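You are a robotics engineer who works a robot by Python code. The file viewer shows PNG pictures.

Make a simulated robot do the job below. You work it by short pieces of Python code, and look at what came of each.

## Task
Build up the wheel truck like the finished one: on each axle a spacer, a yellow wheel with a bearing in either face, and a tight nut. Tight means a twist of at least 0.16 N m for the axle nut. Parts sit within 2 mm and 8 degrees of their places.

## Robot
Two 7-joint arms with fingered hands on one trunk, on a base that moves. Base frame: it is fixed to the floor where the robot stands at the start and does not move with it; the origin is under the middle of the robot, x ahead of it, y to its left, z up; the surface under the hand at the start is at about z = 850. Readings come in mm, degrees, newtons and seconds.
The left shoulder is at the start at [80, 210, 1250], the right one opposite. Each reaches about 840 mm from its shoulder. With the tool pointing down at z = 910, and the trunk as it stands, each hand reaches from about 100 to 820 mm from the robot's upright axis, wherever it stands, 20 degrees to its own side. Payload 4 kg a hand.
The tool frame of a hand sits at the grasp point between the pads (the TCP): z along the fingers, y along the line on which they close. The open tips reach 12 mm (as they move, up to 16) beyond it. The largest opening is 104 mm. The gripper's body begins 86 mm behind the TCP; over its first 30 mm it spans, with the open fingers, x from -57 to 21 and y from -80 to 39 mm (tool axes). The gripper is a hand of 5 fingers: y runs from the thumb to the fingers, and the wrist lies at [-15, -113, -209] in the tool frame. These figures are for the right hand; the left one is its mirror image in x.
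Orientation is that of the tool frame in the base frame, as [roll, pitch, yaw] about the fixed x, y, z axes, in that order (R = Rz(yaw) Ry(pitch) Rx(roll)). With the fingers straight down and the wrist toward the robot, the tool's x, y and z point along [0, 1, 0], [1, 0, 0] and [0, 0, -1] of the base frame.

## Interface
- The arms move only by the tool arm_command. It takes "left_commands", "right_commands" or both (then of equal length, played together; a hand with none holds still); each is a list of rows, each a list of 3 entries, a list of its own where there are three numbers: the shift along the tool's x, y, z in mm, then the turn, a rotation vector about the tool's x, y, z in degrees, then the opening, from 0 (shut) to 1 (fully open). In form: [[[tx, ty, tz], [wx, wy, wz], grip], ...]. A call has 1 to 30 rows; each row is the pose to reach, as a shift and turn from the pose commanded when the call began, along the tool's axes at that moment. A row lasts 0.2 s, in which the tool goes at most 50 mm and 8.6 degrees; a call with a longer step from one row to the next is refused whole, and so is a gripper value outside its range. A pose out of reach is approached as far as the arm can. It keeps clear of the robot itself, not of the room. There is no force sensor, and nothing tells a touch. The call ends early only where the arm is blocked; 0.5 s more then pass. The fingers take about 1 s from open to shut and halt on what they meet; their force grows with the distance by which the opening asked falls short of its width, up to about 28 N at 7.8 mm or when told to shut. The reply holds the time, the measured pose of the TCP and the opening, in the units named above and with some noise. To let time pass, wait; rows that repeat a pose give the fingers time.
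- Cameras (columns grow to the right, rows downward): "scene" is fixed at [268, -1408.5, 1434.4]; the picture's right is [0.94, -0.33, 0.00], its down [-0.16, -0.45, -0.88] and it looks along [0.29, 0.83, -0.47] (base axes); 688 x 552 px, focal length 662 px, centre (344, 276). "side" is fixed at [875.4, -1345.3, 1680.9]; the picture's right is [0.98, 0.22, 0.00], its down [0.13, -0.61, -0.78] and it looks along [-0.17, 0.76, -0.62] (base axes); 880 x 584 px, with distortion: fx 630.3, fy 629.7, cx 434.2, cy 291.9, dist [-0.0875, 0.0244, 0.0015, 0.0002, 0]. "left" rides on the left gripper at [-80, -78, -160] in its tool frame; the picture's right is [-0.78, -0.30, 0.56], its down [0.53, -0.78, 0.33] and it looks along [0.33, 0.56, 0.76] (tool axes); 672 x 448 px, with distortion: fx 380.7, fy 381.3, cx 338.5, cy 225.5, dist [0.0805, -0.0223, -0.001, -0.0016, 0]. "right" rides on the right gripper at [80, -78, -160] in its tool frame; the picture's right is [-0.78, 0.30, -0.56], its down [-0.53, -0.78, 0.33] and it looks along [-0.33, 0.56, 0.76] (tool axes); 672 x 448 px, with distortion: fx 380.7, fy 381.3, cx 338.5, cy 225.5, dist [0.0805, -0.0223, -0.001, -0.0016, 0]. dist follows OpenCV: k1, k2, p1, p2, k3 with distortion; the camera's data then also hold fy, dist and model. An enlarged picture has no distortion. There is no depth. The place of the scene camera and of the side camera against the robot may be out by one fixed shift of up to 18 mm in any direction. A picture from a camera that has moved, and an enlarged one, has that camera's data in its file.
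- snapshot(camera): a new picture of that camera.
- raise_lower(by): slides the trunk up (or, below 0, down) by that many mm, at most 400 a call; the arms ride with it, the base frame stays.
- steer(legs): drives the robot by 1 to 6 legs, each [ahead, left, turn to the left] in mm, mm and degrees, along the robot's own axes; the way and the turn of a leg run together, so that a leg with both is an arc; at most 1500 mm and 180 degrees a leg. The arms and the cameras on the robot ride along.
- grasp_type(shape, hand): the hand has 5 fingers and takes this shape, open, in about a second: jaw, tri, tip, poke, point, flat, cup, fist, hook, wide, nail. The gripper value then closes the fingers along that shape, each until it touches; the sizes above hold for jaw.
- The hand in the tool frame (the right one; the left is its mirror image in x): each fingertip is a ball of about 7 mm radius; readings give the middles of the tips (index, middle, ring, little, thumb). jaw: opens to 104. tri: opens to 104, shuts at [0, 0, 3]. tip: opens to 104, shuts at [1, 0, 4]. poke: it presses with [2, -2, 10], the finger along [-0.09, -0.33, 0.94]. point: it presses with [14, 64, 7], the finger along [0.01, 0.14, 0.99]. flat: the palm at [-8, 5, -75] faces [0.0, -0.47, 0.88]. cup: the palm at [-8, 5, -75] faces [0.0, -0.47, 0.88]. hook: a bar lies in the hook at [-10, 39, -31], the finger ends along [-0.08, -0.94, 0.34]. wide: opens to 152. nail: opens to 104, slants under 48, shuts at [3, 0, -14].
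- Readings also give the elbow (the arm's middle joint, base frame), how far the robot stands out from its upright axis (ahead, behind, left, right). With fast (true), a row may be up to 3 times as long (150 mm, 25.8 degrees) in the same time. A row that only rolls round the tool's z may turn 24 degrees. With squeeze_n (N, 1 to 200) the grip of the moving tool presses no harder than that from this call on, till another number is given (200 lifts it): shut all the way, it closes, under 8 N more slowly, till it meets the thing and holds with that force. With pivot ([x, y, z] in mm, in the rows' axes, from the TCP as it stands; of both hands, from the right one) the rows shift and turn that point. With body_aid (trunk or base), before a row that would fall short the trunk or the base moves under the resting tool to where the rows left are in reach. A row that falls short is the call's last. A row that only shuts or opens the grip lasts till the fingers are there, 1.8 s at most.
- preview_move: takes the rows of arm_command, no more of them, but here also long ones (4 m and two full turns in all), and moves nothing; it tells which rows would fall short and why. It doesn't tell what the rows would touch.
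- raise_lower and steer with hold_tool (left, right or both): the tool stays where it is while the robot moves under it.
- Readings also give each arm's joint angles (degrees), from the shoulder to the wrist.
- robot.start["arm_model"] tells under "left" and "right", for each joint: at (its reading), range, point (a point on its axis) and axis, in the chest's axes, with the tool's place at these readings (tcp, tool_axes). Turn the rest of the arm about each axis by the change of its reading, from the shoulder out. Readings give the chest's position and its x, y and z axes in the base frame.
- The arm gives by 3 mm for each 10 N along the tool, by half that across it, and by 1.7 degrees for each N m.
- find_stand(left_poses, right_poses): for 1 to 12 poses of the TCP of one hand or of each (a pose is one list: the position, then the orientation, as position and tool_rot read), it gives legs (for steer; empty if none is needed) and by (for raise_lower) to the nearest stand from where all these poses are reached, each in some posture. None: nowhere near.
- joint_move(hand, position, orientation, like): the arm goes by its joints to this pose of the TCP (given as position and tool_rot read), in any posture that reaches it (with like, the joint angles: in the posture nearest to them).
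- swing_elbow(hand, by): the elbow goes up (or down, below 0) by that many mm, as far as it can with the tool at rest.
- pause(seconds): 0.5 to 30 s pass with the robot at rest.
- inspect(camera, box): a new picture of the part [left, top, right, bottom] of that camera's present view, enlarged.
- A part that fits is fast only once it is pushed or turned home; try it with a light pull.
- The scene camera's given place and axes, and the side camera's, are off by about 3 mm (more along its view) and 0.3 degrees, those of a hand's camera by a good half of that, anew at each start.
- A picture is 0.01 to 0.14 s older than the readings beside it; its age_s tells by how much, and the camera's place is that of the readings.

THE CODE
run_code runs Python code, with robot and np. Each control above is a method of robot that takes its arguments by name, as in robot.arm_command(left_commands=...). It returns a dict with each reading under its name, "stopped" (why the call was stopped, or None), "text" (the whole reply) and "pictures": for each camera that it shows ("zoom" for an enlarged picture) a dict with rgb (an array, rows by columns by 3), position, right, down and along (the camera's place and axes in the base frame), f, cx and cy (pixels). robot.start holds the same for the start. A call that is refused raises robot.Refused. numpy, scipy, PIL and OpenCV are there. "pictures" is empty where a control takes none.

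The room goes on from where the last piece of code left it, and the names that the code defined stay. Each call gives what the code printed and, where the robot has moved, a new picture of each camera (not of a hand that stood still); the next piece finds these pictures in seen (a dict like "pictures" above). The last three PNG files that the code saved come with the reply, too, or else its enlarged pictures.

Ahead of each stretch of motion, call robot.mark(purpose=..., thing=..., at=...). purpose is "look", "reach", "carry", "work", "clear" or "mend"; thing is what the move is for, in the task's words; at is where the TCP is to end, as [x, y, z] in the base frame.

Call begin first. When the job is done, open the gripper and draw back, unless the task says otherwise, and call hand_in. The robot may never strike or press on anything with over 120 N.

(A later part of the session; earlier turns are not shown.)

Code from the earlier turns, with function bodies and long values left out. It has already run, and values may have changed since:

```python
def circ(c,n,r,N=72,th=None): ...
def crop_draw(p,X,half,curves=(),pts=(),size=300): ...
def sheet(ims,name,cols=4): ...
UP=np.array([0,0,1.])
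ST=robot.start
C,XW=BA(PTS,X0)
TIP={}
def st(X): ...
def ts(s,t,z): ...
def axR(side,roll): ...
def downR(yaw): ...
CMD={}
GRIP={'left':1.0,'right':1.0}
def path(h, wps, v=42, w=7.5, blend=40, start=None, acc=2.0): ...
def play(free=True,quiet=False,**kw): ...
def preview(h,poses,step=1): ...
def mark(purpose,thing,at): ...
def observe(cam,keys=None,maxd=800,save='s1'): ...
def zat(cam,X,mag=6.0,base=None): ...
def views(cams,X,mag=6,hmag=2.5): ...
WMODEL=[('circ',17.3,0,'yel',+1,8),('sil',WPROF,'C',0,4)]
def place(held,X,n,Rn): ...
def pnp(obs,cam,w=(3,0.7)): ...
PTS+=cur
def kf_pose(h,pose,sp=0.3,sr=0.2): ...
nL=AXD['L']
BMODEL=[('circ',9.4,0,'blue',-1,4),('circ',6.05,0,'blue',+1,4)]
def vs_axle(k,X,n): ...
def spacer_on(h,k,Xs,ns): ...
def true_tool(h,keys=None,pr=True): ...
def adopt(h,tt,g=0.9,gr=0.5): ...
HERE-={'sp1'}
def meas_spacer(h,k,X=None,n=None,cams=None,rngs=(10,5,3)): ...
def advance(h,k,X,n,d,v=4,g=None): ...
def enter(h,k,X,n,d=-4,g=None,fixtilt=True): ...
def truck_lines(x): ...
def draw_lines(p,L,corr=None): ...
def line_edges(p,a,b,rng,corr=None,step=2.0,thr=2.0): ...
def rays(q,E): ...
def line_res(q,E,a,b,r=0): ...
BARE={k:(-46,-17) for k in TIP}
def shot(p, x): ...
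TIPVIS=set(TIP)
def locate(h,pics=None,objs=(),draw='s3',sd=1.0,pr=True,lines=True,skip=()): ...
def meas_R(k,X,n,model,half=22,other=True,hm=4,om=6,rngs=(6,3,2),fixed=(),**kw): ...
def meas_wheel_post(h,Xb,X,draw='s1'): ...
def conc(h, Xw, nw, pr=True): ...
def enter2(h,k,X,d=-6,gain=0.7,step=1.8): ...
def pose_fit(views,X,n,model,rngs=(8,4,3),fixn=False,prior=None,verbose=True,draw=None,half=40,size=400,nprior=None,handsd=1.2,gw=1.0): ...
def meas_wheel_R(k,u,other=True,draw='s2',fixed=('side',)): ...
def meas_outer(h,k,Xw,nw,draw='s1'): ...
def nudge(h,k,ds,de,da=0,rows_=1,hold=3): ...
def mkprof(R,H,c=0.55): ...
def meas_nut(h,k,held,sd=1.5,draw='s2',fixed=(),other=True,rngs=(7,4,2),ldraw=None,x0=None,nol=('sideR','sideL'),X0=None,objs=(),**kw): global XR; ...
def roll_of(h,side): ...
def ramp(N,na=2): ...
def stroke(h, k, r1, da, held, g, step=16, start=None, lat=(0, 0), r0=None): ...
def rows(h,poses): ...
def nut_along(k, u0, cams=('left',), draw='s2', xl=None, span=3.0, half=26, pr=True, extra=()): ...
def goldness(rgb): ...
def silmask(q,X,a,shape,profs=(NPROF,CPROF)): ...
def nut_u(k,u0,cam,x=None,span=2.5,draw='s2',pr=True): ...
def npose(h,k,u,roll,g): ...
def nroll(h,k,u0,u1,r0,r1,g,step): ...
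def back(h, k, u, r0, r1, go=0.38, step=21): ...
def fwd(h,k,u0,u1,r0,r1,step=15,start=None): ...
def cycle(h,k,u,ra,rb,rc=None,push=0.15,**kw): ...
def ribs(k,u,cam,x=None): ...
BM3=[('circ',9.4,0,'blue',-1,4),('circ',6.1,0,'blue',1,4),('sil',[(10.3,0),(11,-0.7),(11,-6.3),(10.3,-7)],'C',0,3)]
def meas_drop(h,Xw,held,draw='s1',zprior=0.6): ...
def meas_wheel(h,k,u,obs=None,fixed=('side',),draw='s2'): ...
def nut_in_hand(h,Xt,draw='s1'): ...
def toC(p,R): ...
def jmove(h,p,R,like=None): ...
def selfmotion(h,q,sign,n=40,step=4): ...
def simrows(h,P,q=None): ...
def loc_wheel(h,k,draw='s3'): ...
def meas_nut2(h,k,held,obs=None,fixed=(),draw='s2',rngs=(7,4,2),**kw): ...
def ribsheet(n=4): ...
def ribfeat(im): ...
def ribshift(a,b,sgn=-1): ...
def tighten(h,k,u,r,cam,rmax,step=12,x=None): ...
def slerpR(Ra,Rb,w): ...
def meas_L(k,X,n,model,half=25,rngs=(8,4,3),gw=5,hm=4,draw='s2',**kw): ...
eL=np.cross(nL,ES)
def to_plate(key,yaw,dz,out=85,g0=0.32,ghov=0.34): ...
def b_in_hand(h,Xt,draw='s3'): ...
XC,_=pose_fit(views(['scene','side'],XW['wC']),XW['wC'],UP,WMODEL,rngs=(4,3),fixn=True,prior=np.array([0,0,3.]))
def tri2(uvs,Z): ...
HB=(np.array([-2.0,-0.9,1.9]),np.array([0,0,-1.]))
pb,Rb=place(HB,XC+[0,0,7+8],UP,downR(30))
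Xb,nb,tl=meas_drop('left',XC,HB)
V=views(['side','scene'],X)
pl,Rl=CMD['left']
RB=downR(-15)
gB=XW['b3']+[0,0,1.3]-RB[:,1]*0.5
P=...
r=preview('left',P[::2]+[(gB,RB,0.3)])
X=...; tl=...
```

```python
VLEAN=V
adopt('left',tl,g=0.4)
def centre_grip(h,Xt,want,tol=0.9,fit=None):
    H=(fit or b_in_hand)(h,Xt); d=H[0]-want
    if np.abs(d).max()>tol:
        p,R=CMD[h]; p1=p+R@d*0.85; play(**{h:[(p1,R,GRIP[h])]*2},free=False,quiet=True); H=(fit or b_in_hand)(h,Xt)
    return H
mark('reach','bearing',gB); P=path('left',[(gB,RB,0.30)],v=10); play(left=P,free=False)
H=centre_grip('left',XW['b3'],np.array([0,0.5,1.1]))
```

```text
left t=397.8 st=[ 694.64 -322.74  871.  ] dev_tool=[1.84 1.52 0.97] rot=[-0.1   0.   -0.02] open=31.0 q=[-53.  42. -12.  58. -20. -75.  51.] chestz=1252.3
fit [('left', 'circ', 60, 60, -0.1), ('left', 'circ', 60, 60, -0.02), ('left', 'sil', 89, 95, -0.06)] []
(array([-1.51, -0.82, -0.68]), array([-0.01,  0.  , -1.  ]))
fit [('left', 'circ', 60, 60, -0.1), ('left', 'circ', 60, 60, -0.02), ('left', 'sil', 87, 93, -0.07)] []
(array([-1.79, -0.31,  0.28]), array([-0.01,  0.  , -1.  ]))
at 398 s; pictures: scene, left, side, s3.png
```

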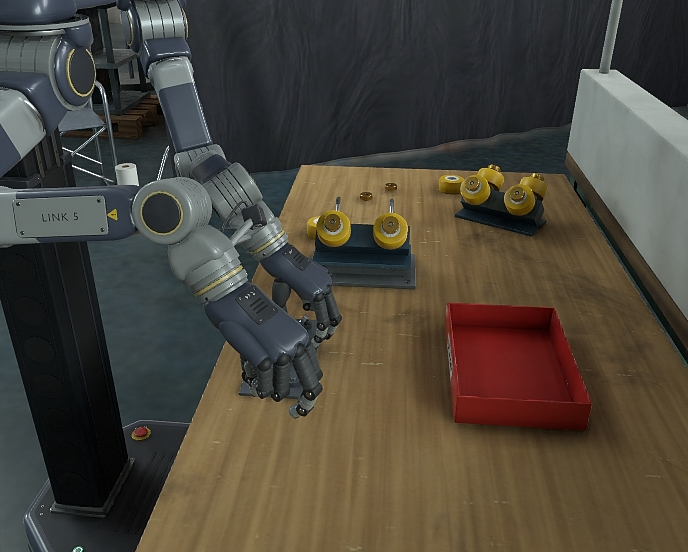

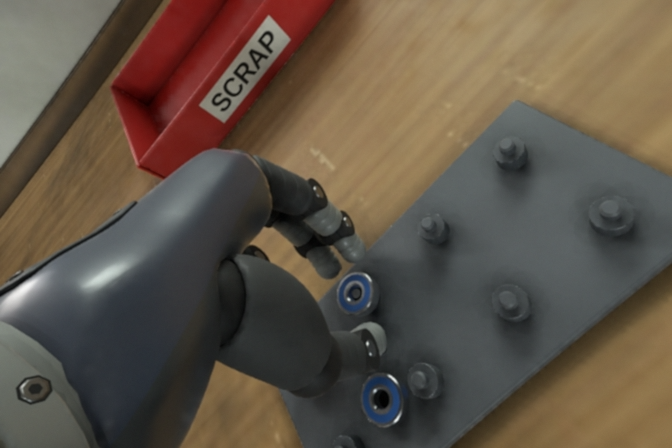

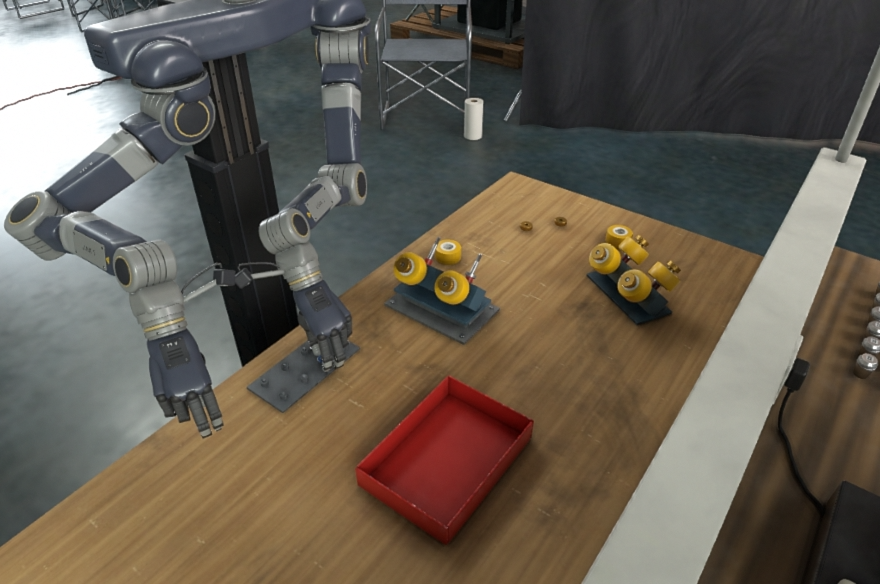

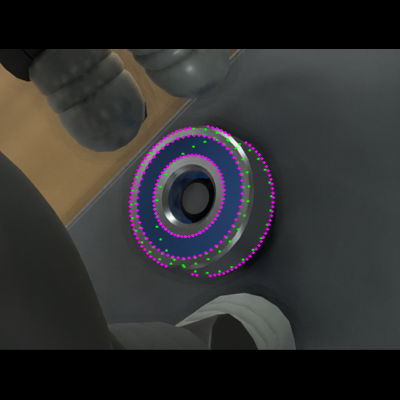

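```python
p,R=CMD['left']; p1=p+R@[-1.6,-0.5,-0.4]
play(left=[(p1,R,0.30)]*2+[(p1,R,0.0)],squeeze_n=10,free=False); print(ST['left_fingertips'])
H=b_in_hand('left',XW['b3'])
if abs(H[0][0])<1.5 and H[0][2]<2.0:
    mark('carry','outer bearing to the yellow wheel',XC+UP*17)
    play(left=[(p1+UP*z_,R,0) for z_ in (1.5,4,7,11)],free=False); H=b_in_hand('left',XW['b3']+UP*11); print(ST['left_fingertips'])
```

```text
left t=399.9 st=[ 692.91 -324.72  874.1 ] dev_tool=[ 2.35  1.99 -0.22] rot=[-0.1   0.   -0.02] open=15.4 q=[-54.  42. -12.  58. -20. -75.  52.] chestz=1252.2
[[-8.9, 14.1, 3.6], [9.0, 15.2, 4.0], [24.9, -7.0, -55.3], [36.4, -7.8, -62.3], [0.1, -16.2, 2.2]]
fit [('left', 'circ', 55, 56, -0.1), ('left', 'circ', 60, 60, -0.02), ('left', 'sil', 51, 64, -0.06)] []
(array([ 1.01, -0.34,  1.68]), array([ 0.01, -0.  , -1.  ]))
left t=401.2 st=[ 691.05 -325.23  884.1 ] dev_tool=[1.39 0.32 0.78] rot=[-0.1   0.   -0.02] open=15.0 q=[-54.  43. -12.  59. -20. -77.  51.] chestz=1252.3
fit [('left', 'circ', 46, 48, -0.09), ('left', 'circ', 60, 60, -0.01), ('left', 'sil', 34, 67, -0.09)] []
(array([0.9 , 0.64, 1.49]), array([ 0.01,  0.02, -1.  ]))
[[-8.9, 14.1, 3.6], [9.0, 15.2, 4.0], [25.2, -5.9, -65.3], [36.9, -5.7, -69.7], [-0.7, -15.7, 2.4]]
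at 401 s; pictures: scene, left, side, s3.png
```

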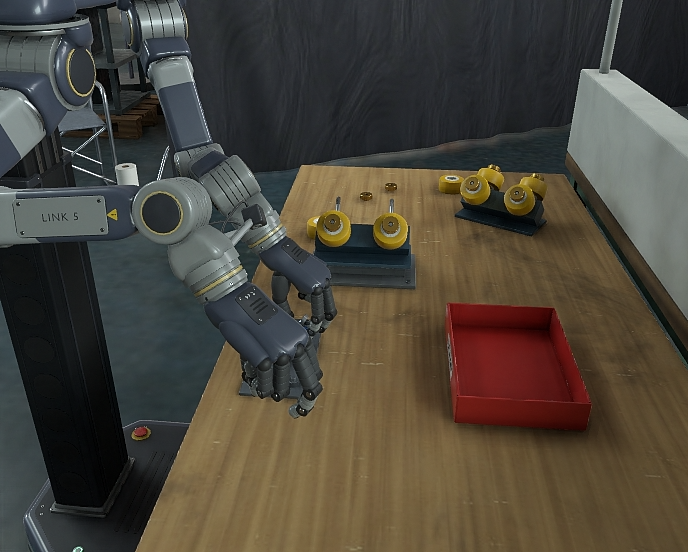

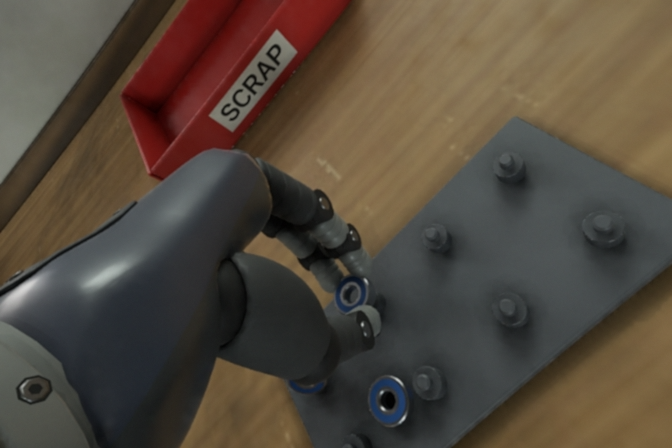

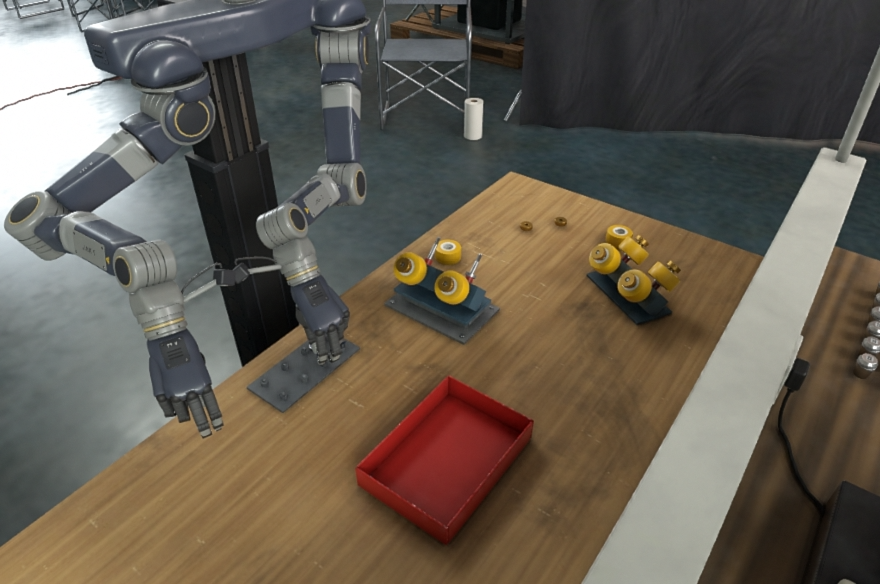

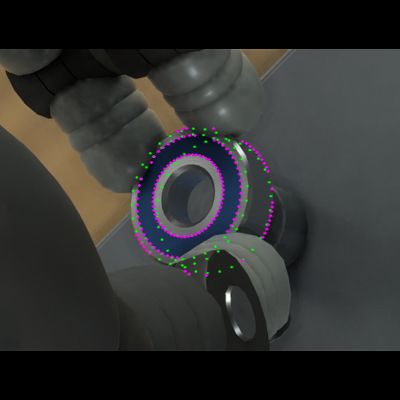

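```python
HB=(H[0],np.array([0,0,-1.])); HERE.discard('b3')
pl,Rl=CMD['left']; pb,Rb=place(HB,XC+[0,0,7+8],UP,downR(30))
P=path('left',[(pl+[0,0,40],Rl,0),(ts(700,-250,1035),Rl,0),(ts(800,60,1045),downR(8),0),(ts(930,360,975),Rb,0),(pb+[0,0,25],Rb,0),(pb,Rb,0)],blend=[20,70,80,40,15],v=40)
mark('carry','outer bearing to the yellow wheel',pb); play(left=P+[P[-1]],free=False)
Xb,nb,tl=meas_drop('left',XC,HB)
V=views(['scene','side'],XC+UP*10); sheet([crop_draw(p,XC+UP*8,32*p['f']/((XC-p['position'])@p['along']),[circ(Xb-nb*7,nb,10.5,30),circ(Xb,nb,9.4,30)],[],450) for p in V],'s2',2)
```

```text
left t=406.8 st=[962.06 381.78 896.6 ] dev_tool=[-1.56  2.23  1.45] rot=[-0.    0.2   0.28] open=15.6 q=[ 18.  58.  16.  36. -16. -55.   4.] chestz=1251.2
fit [('left', 'circ', 24, 27, -0.08), ('left', 'sil', 70, 73, -0.07)] []
fit [('left', 'circ', 43, 49, -0.08), ('left', 'circ', 60, 60, -0.03), ('left', 'sil', 43, 70, -0.06)] []
true-cmd [ 2.67 -0.27 -2.19] in tool [1.52 0.61 1.15] [ 0.03  0.01 -1.  ]
bottom vs wheel [2.39 0.03 6.16] tilt [-0.35  1.81]
at 407 s; pictures: scene, left, side, s3.png, s1.png, s2.png
```

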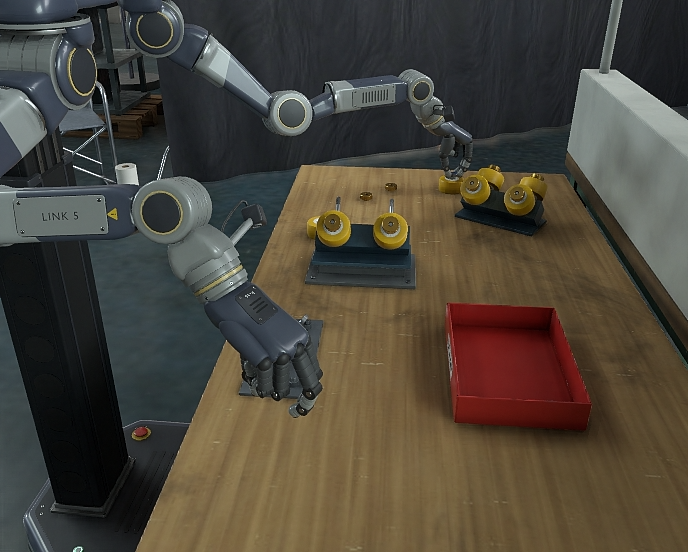

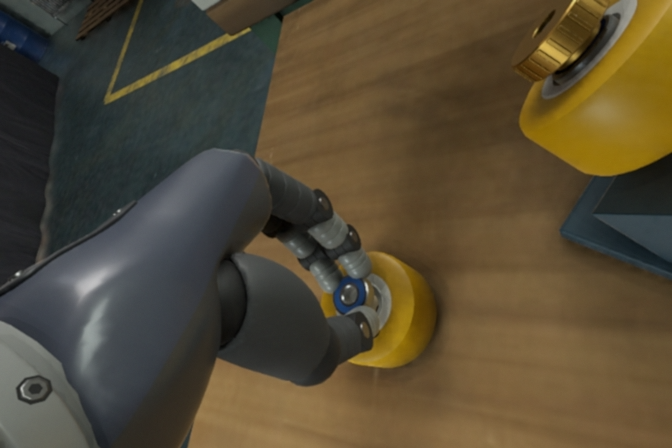

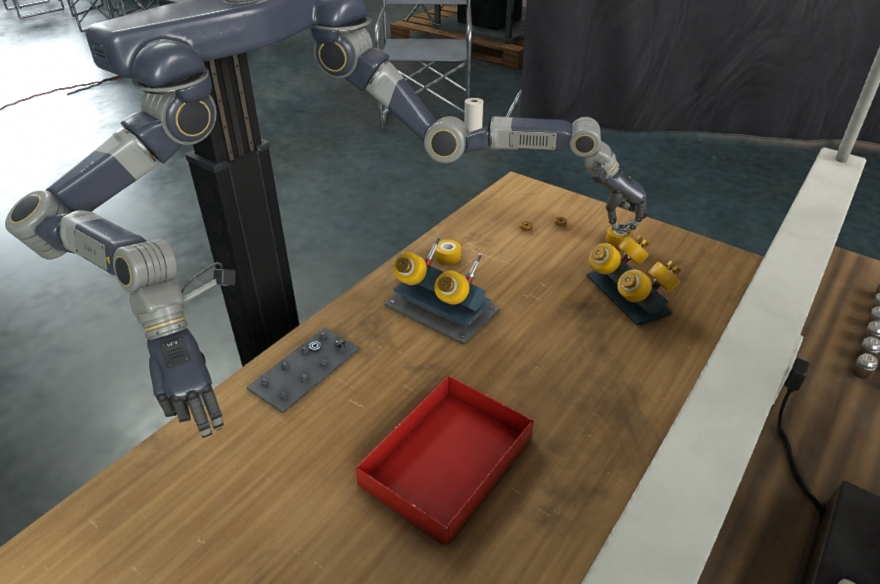

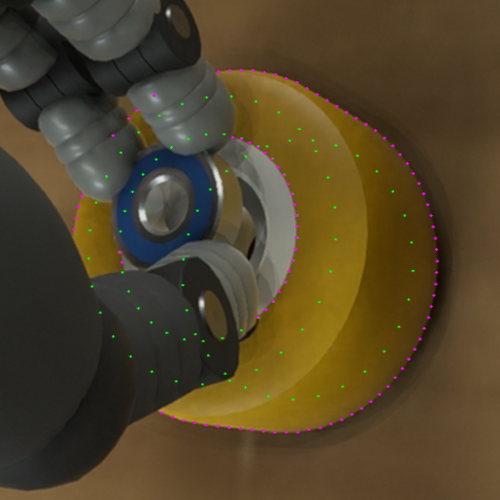

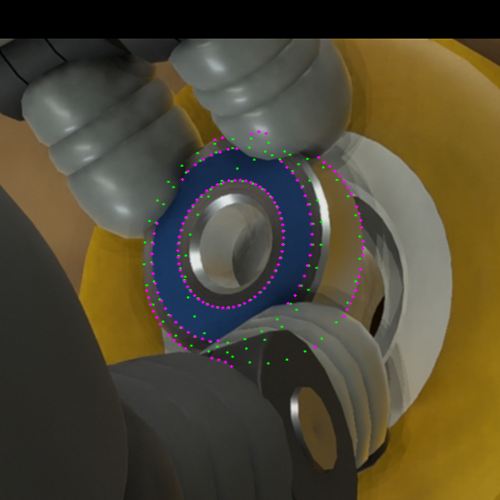

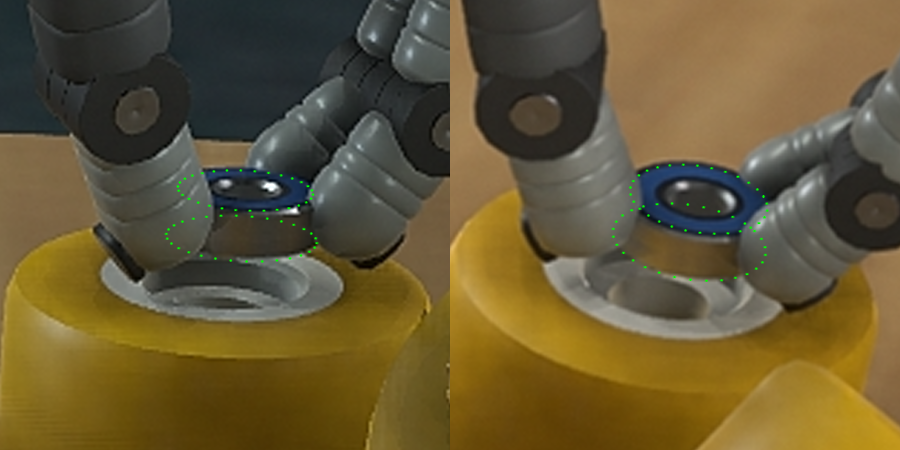

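```python
p,R=CMD['left']; p2=p+ts(-2.1,0.0,-2.6)
mark('carry','outer bearing into the yellow wheel',p2); play(left=[((p+p2)/2,R,0),(p2,R,0),(p2,R,0),(p2,R,0)],free=False)
Xb,nb,tl=meas_drop('left',XC,HB)
V=views(['scene','side'],XC+UP*10); X2,n2=pose_fit(V,Xb,nb,BM3,rngs=(4,3),gw=6,draw='s2',half=30,size=450,nprior=0.2); print('fixed cams',st(X2-n2*7-XC))
```

```text
left t=407.7 st=[960.96 383.26 895.3 ] dev_tool=[-0.77  3.83  0.16] rot=[-0.    0.2   0.28] open=15.6 q=[ 18.  57.  16.  36. -16. -55.   4.] chestz=1251.2
fit [('left', 'circ', 25, 34, -0.07), ('left', 'sil', 68, 78, -0.07)] []
fit [('left', 'circ', 43, 49, -0.09), ('left', 'circ', 60, 60, -0.03), ('left', 'sil', 53, 64, -0.06)] []
true-cmd [ 2.66  0.66 -1.95] in tool [1.53 0.62 1.15] [ 0.03  0.01 -1.  ]
bottom vs wheel [0.23 1.   3.79] tilt [-0.01  1.58]
fit [('scene', 'circ', 25, 43, -0.03), ('scene', 'circ', 43, 50, -0.1), ('scene', 'sil', 50, 77, -0.11), ('side', 'circ', 29, 43, -0.04), ('side', 'circ', 60, 60, -0.11), ('side', 'sil', 54, 77, -0.06)] []
fixed cams [0.2  1.07 3.95]
at 408 s; pictures: scene, side, s3.png, s1.png, s2.png
```

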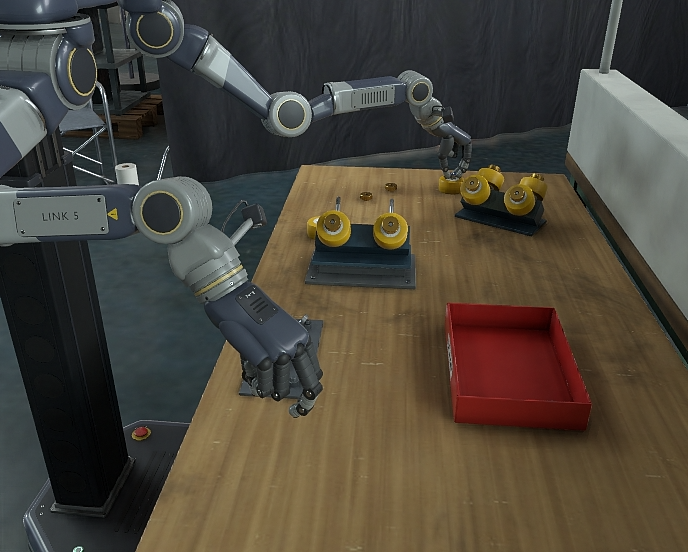

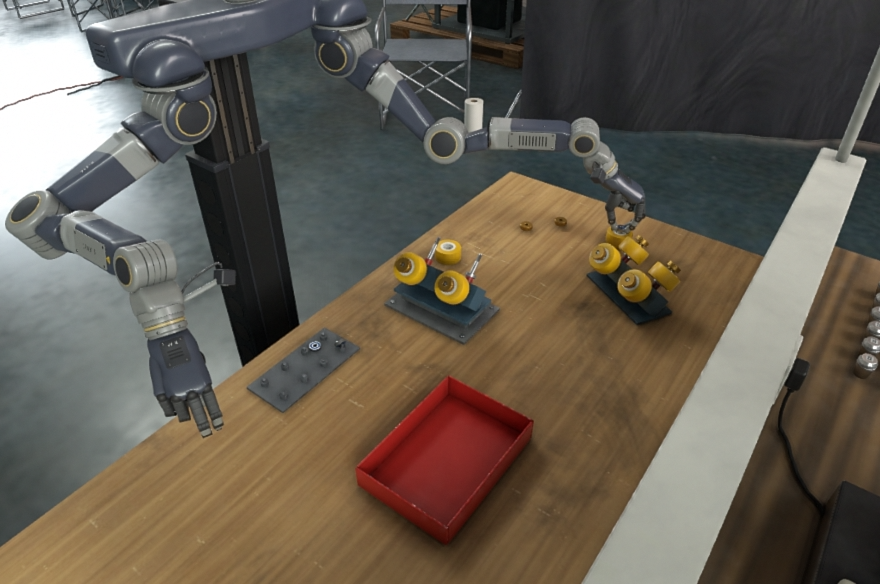

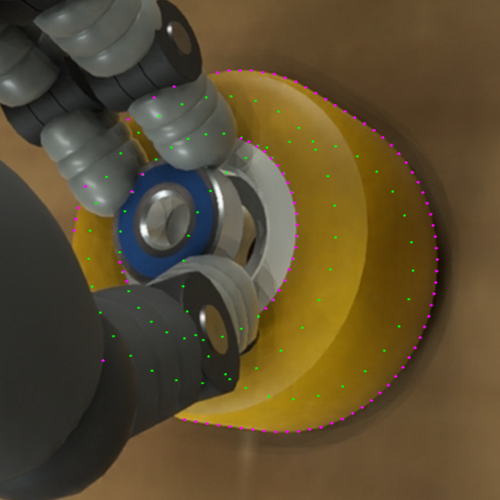

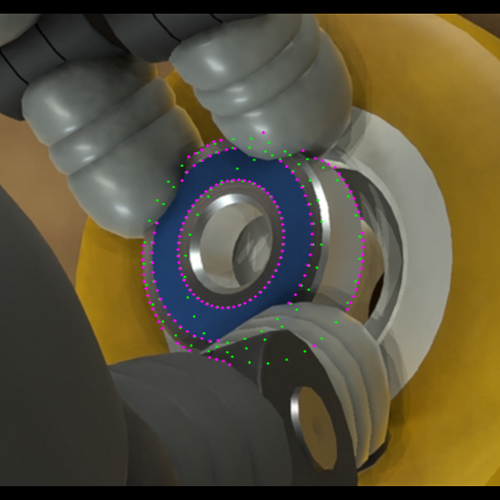

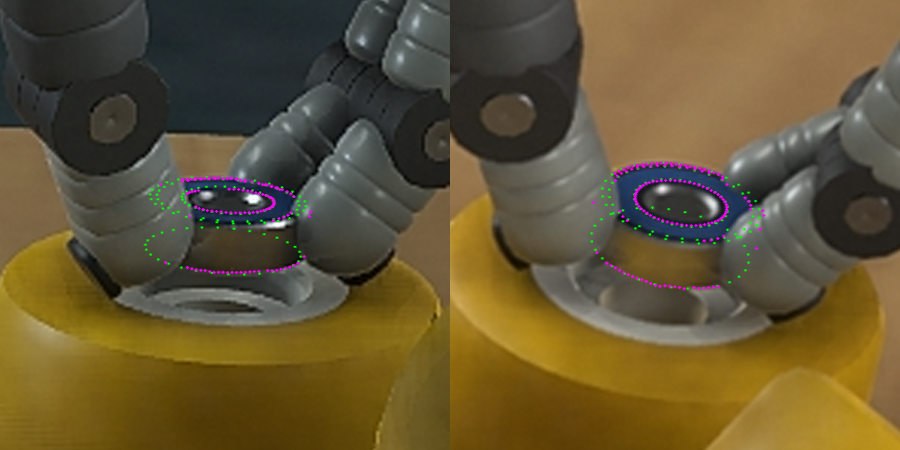

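```python
p,R=CMD['left']; p2=p+ts(-0.2,-0.9,-0.7)
play(left=[(p2,R,0),(p2,R,0),(p2,R,0),(p2,R,0.28)],free=False)
VB=views(['scene','side','left'],XC,hmag=4)
XC2,_=pose_fit(VB[:2],XC,UP,WMODEL,rngs=(4,3),fixn=True,prior=np.array([0,0,3.])); print('wheel moved',st(XC2-XC))
Xb,nb=pose_fit(VB,XC2+[0,0,2],UP,BMODEL,rngs=(8,4,3),draw='s1',half=30,gw=4,size=450); print('top vs wheel',st(Xb-XC2),np.degrees(st(nb)[:2])); conc('left',XC2,UP)
```

```text
left t=409.8 st=[959.56 380.77 894.4 ] dev_tool=[-1.56  1.99  0.35] rot=[-0.    0.2   0.28] open=29.1 q=[ 18.  57.  16.  37. -16. -56.   4.] chestz=1251.2
fit [('scene', 'circ', 46, 47, 0.01), ('scene', 'sil', 39, 57, -0.16), ('side', 'circ', 47, 50, -0.01), ('side', 'sil', 36, 51, -0.11)] []
wheel moved [-0.06 -0.   -0.01]
fit [('scene', 'circ', 46, 58, -0.01), ('scene', 'circ', 60, 60, -0.11), ('side', 'circ', 60, 60, -0.03), ('side', 'circ', 60, 60, -0.09), ('left', 'circ', 56, 58, -0.12), ('left', 'circ', 60, 60, 0.02)] [[ 0.55 -0.39  1.08]]
top vs wheel [-0.22 -0.03  2.17] [ 0.1 -0.8]
upper bearing offset in tool [ 0.23 -0.29 -2.  ] r 17.03 9.35 50 60 0.2 0.18
at 410 s; pictures: scene, left, side, s1.png
```

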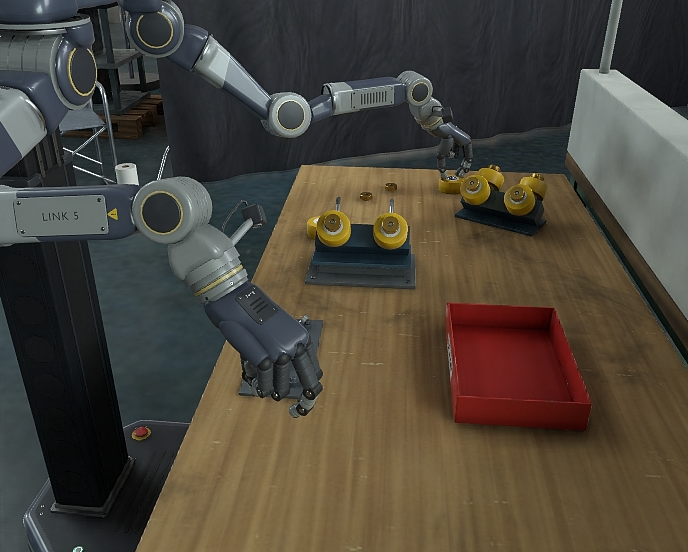

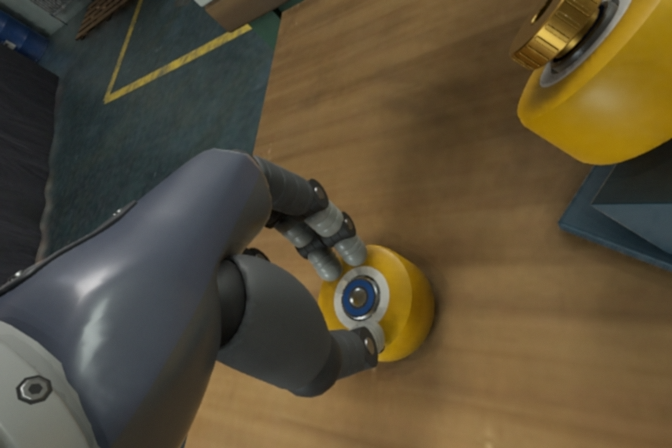

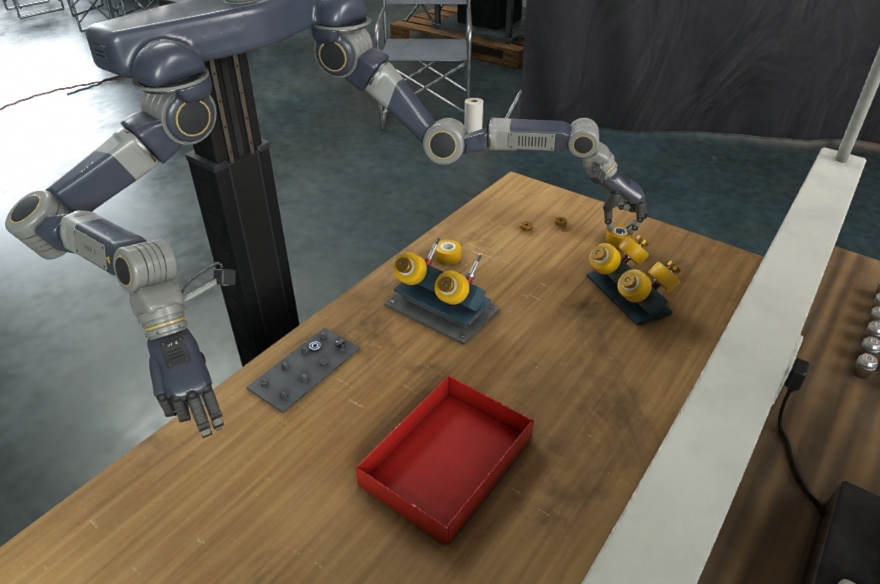

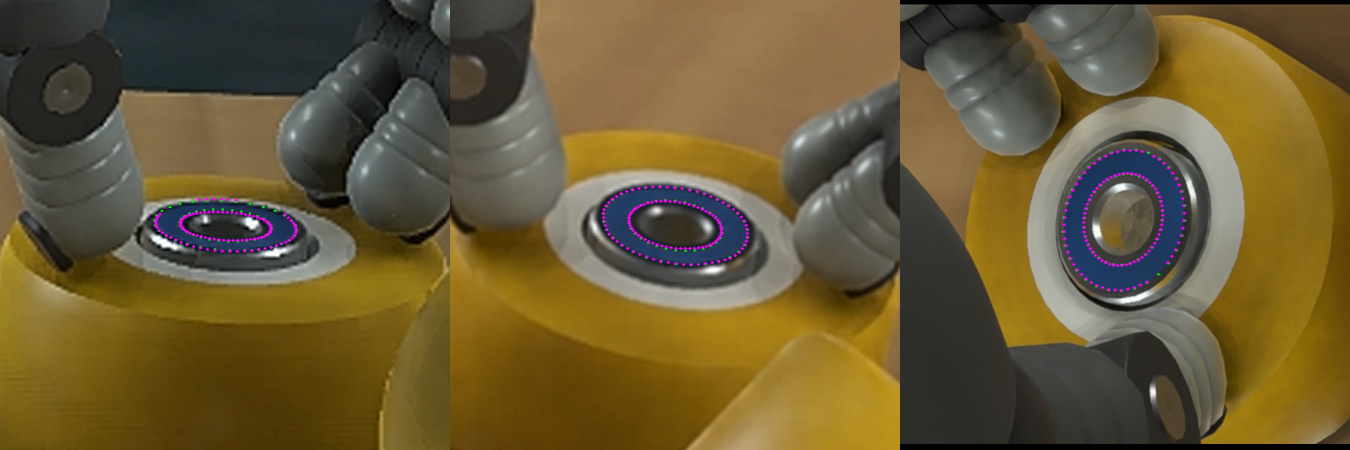

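```python
CMD['left']=(CMD['left'][0]+ts(1.8,0.2,-1.3),CMD['left'][1])
pl,Rl=CMD['left']; RW=downR(30); gW=XC2+[0,0,-8]-RW[:,1]*0.0
P=[(pl+[0,0,4],Rl,0.45),(pl+[0,0,5],Rl,0.74)]; P+=[P[-1]]
P+=path('left',[(gW,RW,0.68)],v=10,start=P[-1])
mark('reach','yellow wheel with its outer bearing',gW); play(left=P,free=False); play(left=[(gW,RW,0.0)],squeeze_n=14,free=False); print(ST['left_fingertips'])
V=views(['scene','side','left'],XC2-[0,0,15])
Xw,nw=pose_fit(V,XC2,UP,WMODEL,draw='s1',half=45,handsd=1.2); p,R=CMD['left']; HW=(R.T@(Xw-p),R.T@nw); print(HW); conc('left',Xw,nw)
pl,Rl=CMD['left']; pw,Rw=place(HW,TIP['L2']+nL*(32+6),nL,axR('L',0))
P=path('left',[(pl+[0,0,45],Rl,0),(ts(880,300,1000),slerpR(Rl,Rw,0.25),0),(pw+nL*45,Rw,0),(pw,Rw,0)],blend=[25,50,30],v=34,w=6)
for (p_,R_,g),(q,err,el) in list(zip(P,simrows('left',P)))[::2]: print(np.round(st(p_)),'cam',np.round(st(p_+R_@[-80,-78,-160])),np.round(q),round(err,1))
r=preview('left',P)
```

```text
left t=412.5 st=[961.76 382.2  874.7 ] dev_tool=[-1.97  1.59 -1.15] rot=[-0.    0.2   0.28] open=72.7 q=[ 18.  57.  15.  33. -16. -52.   5.] chestz=1251.2
left t=413.8 st=[961.54 382.21 874.4 ] dev_tool=[-1.86  1.4  -0.85] rot=[-0.    0.2   0.28] open=52.6 q=[ 18.  57.  15.  33. -16. -52.   5.] chestz=1251.2
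[[-8.8, 31.1, 3.9], [9.0, 32.3, 4.2], [24.5, -6.5, -57.3], [36.1, -7.6, -63.3], [-0.3, -37.2, 2.8]]
fit [('scene', 'circ', 56, 60, 0.0), ('scene', 'sil', 41, 65, -0.21), ('side', 'circ', 60, 60, 0.01), ('side', 'sil', 38, 58, -0.16), ('left', 'circ', 50, 50, -0.13), ('left', 'sil', 61, 63, -0.09)] [[ 0.62  0.43 -0.54]]
(array([ 0.53, -1.87, -7.86]), array([ 0.,  0., -1.]))
upper bearing offset in tool [ 0.17  0.02 -2.  ] r 16.96 9.31 47 60 0.33 0.22
[959. 383. 882.] cam [ 932.  275. 1042.] [ 18.  57.  15.  33. -16. -53.   6.] 0.0
[944. 367. 934.] cam [ 913.  266. 1097.] [ 16.  55.  17.  48. -13. -65.   2.] 0.0
[906. 327. 973.] cam [ 865.  243. 1144.] [ 13.  50.  19.  67.  -6. -79.  -2.] 0.0
[ 875.  275. 1001.] cam [ 822.  215. 1179.] [  9.  46.  22.  79.   1. -90.  -3.] 0.0
[ 858.  210. 1009.] cam [ 794.  183. 1192.] [  4.  42.  25.  87.   9. -94.  -1.] 0.0
[ 842.  144. 1016.] cam [ 769.  152. 1197.] [ -2.  38.  28.  92.  18. -96.   2.] 0.0
[ 826.   78. 1023.] cam [ 748.  121. 1197.] [ -9.  33.  31.  95.  27. -94.   5.] 0.0
[ 820.   26. 1000.] cam [ 741.   82. 1170.] [-16.  28.  32.  95.  31. -86.   7.] 0.0
every row is in reach
left fingertips at the last pose, as now bent (base frame): [[781.0, -338.0, 998.0], [787.0, -327.0, 986.0], [773.0, -262.0, 1017.0], [777.0, -250.0, 1014.0], [721.0, -304.0, 992.0]]
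at 414 s; pictures: scene, left, side, s1.png
```

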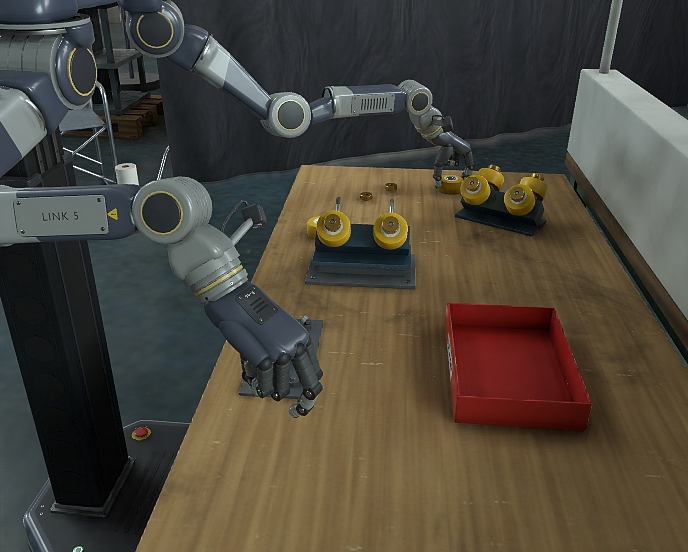

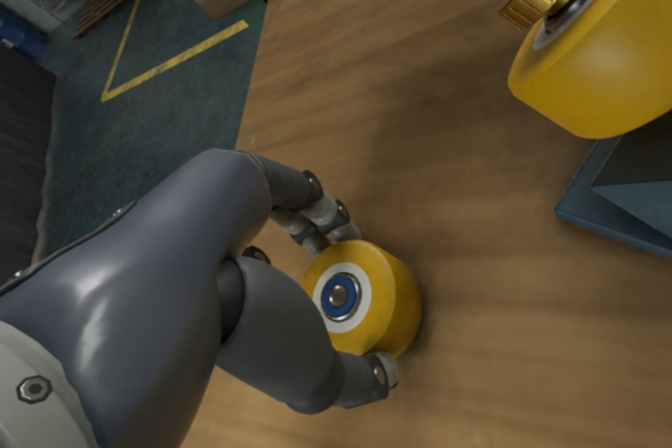

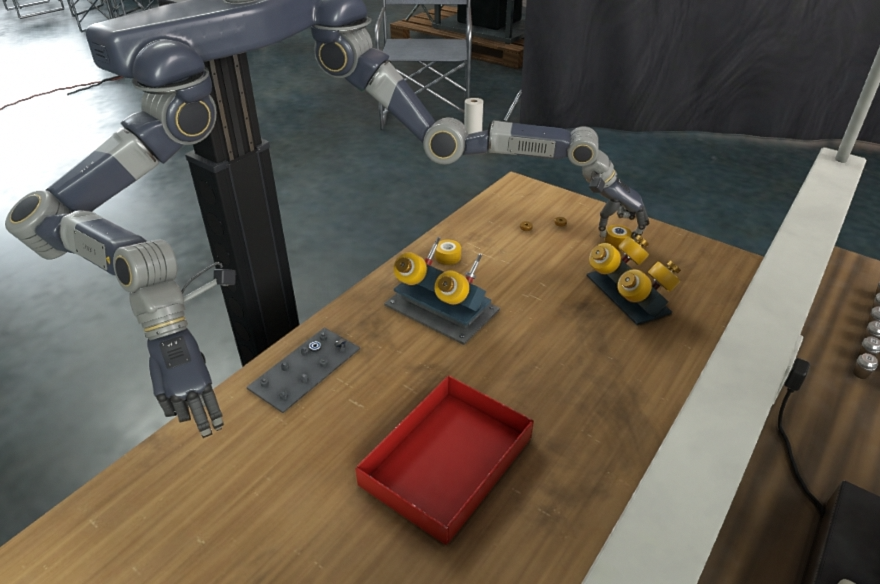

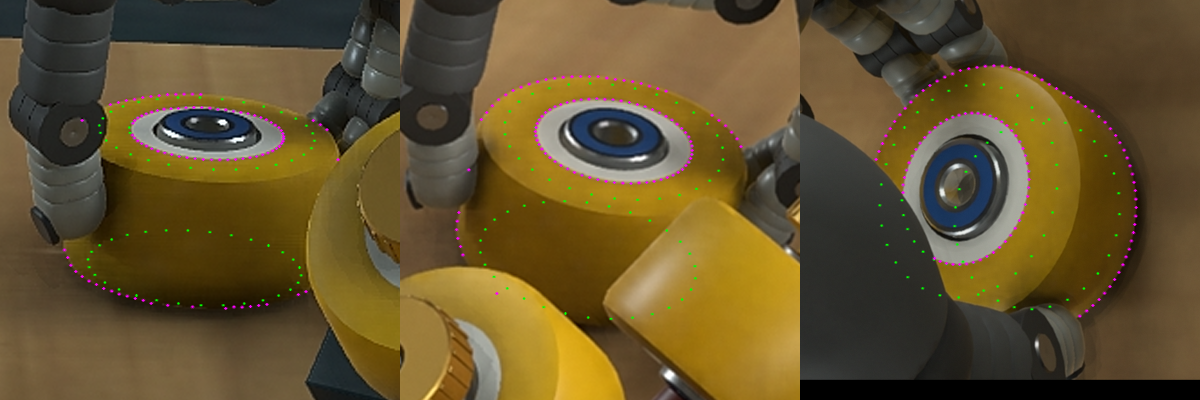

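```python
HERE.discard('wC')
mark('carry','yellow wheel to the far left axle',pw); play(left=P+[P[-1]],free=False)
p,R=CMD['left']; X=p+R@HW[0]
Xw,nw=meas_wheel('left','L2',38,fixed=('scene','side'))
```

```text
left t=417.8 st=[819.07  20.3  994.3 ] dev_tool=[-0.21 -0.5  -0.24] rot=[-0.06 -0.08  0.34] open=50.8 q=[-16.  26.  31.  96.  32. -85.   8.] chestz=1251.1
fit [('left', 'circ', 49, 49, -0.1), ('left', 'sil', 58, 60, -0.06), ('scene', 'sil', 68, 94, -0.11), ('side', 'sil', 41, 90, -0.05)] [[ 0.68  0.07 -0.83]]
face L2 off s,e,along [-0.5   0.01 39.02] tilt [ 0.13 -1.12]
inner face L2 off s,e,along [-0.57  0.64  7.03] tilt [ 0.13 -1.12]
vs cmd [ 0.54 -2.37 -8.89]
upper bearing offset in tool [ 0.33  0.12 -2.01] r 16.94 9.27 45 60 0.35 0.21
at 418 s; pictures: scene, left, side, s2.png
```

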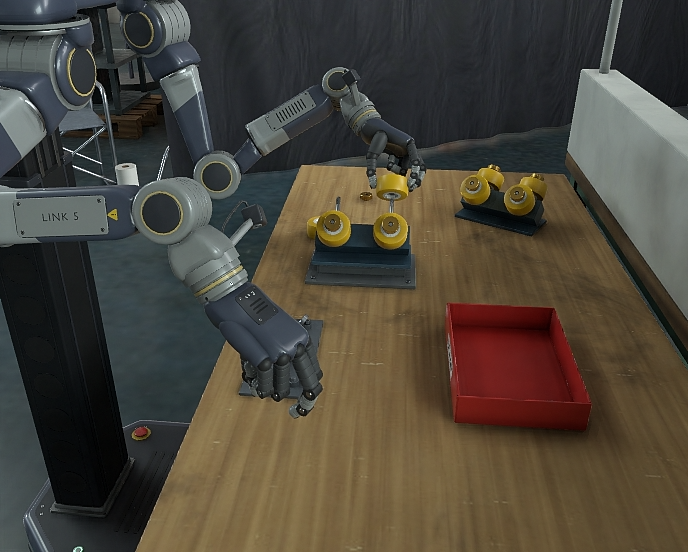

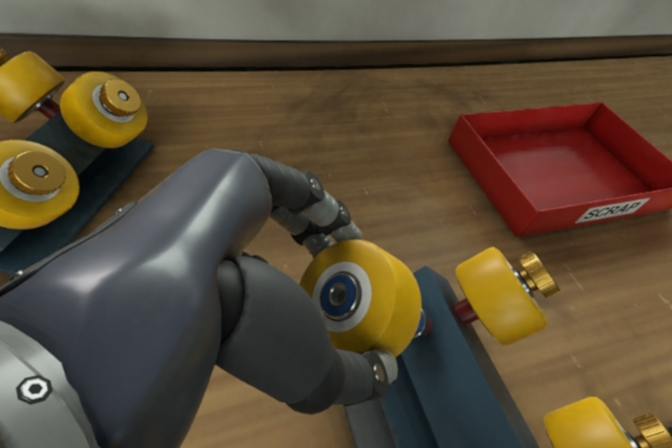

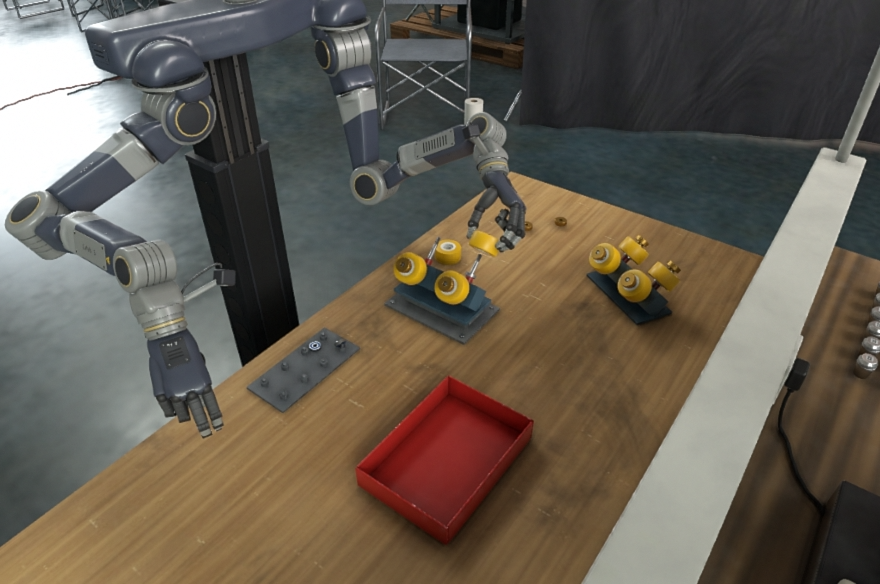

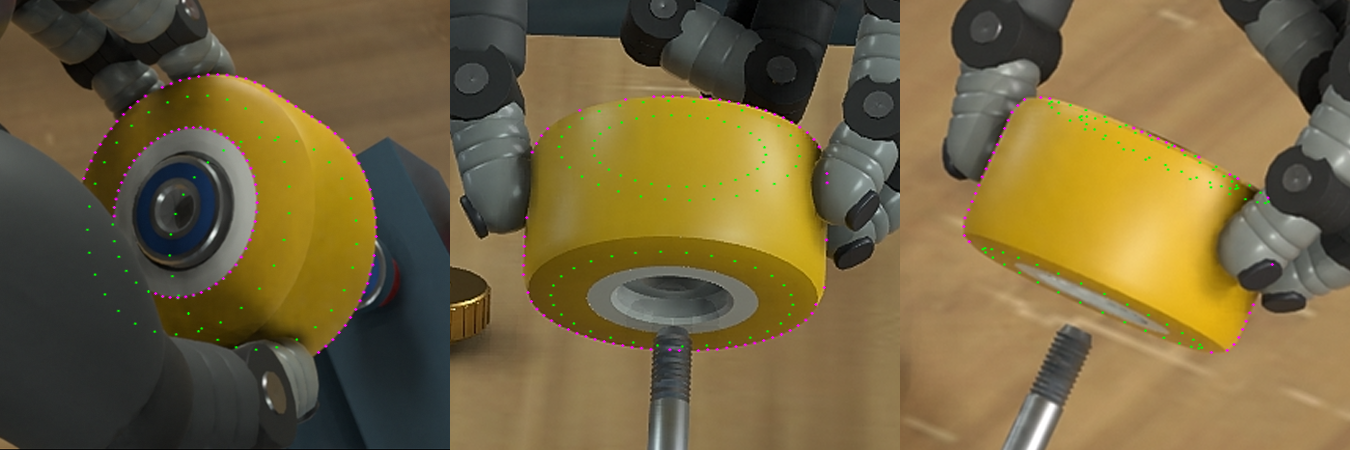

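```python
WM2=WMODEL+[('under',17.2,-32,'yel',1,8)]
def meas_wheel_L(k,u,draw='s2',loc=True):
    X=TIP[k]+nL*u; V=[zat('left',X-nL*12,2.3)]+views(('scene','side'),X-nL*14)
    Xw,nw=pose_fit(V,X,nL,WM2,rngs=(10,5,3),gw=8,draw=draw,half=45,size=450,handsd=2.0)
    print('face',end=' '); vs_axle(k,Xw,nw); print('inner face',end=' '); vs_axle(k,Xw-nw*32,nw); p,R=CMD['left']; print('vs cmd',R.T@(Xw-p)); conc('left',Xw,nw); return Xw,nw
Xw,nw=meas_wheel_L('L2',39)
P=advance('left','L2',Xw-nw*5+eL*0.3,nw,2.3,v=8); mark('carry','yellow wheel onto the far left axle',CMD['left'][0]-nL*54); play(left=P+[P[-1]],free=False)
TIPVIS.discard('L2'); BARE.pop('L2')
Xw,nw=meas_wheel_L('L2',7.3); meas_outer('left','L2',Xw,nw)
```

```text
fit [('left', 'circ', 49, 49, -0.1), ('left', 'sil', 59, 63, -0.06), ('scene', 'sil', 71, 93, -0.13), ('scene', 'under', 57, 57, -0.05), ('side', 'sil', 44, 87, -0.05)] [[ 0.72  0.17 -0.98]]
face L2 off s,e,along [-0.46 -0.1  38.91] tilt [-0.03 -0.9 ]
inner face L2 off s,e,along [-0.45  0.4   6.92] tilt [-0.03 -0.9 ]
vs cmd [ 0.43 -2.33 -8.77]
upper bearing offset in tool [ 0.35  0.12 -2.  ] r 16.94 9.27 45 60 0.23 0.19
left t=419.2 st=[820.92  -1.12 974.2 ] dev_tool=[-0.83  0.91 -2.46] rot=[-0.08  0.01  0.33] open=50.8 q=[-19.  23.  30.  94.  33. -79.   8.] chestz=1251.1
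fit [('left', 'circ', 49, 49, -0.09), ('left', 'sil', 59, 61, -0.06), ('scene', 'sil', 61, 87, -0.11), ('scene', 'under', 47, 49, -0.07), ('side', 'sil', 52, 88, -0.04)] [[0.08 0.43 0.32]]
face L2 off s,e,along [0.21 0.29 7.98] tilt [0.02 0.19]
inner face L2 off s,e,along [  0.2    0.18 -24.02] tilt [0.02 0.19]
vs cmd [ 1.01 -2.12 -9.46]
upper bearing offset in tool [ 0.36  0.14 -2.  ] r 17.09 9.35 44 60 0.28 0.29
outer bearing vs wheel s,e,along [-0.44 -0.15  3.09] tilt [-0.07 -0.47]
at 419 s; pictures: scene, left, side, s2.png, s1.png
```

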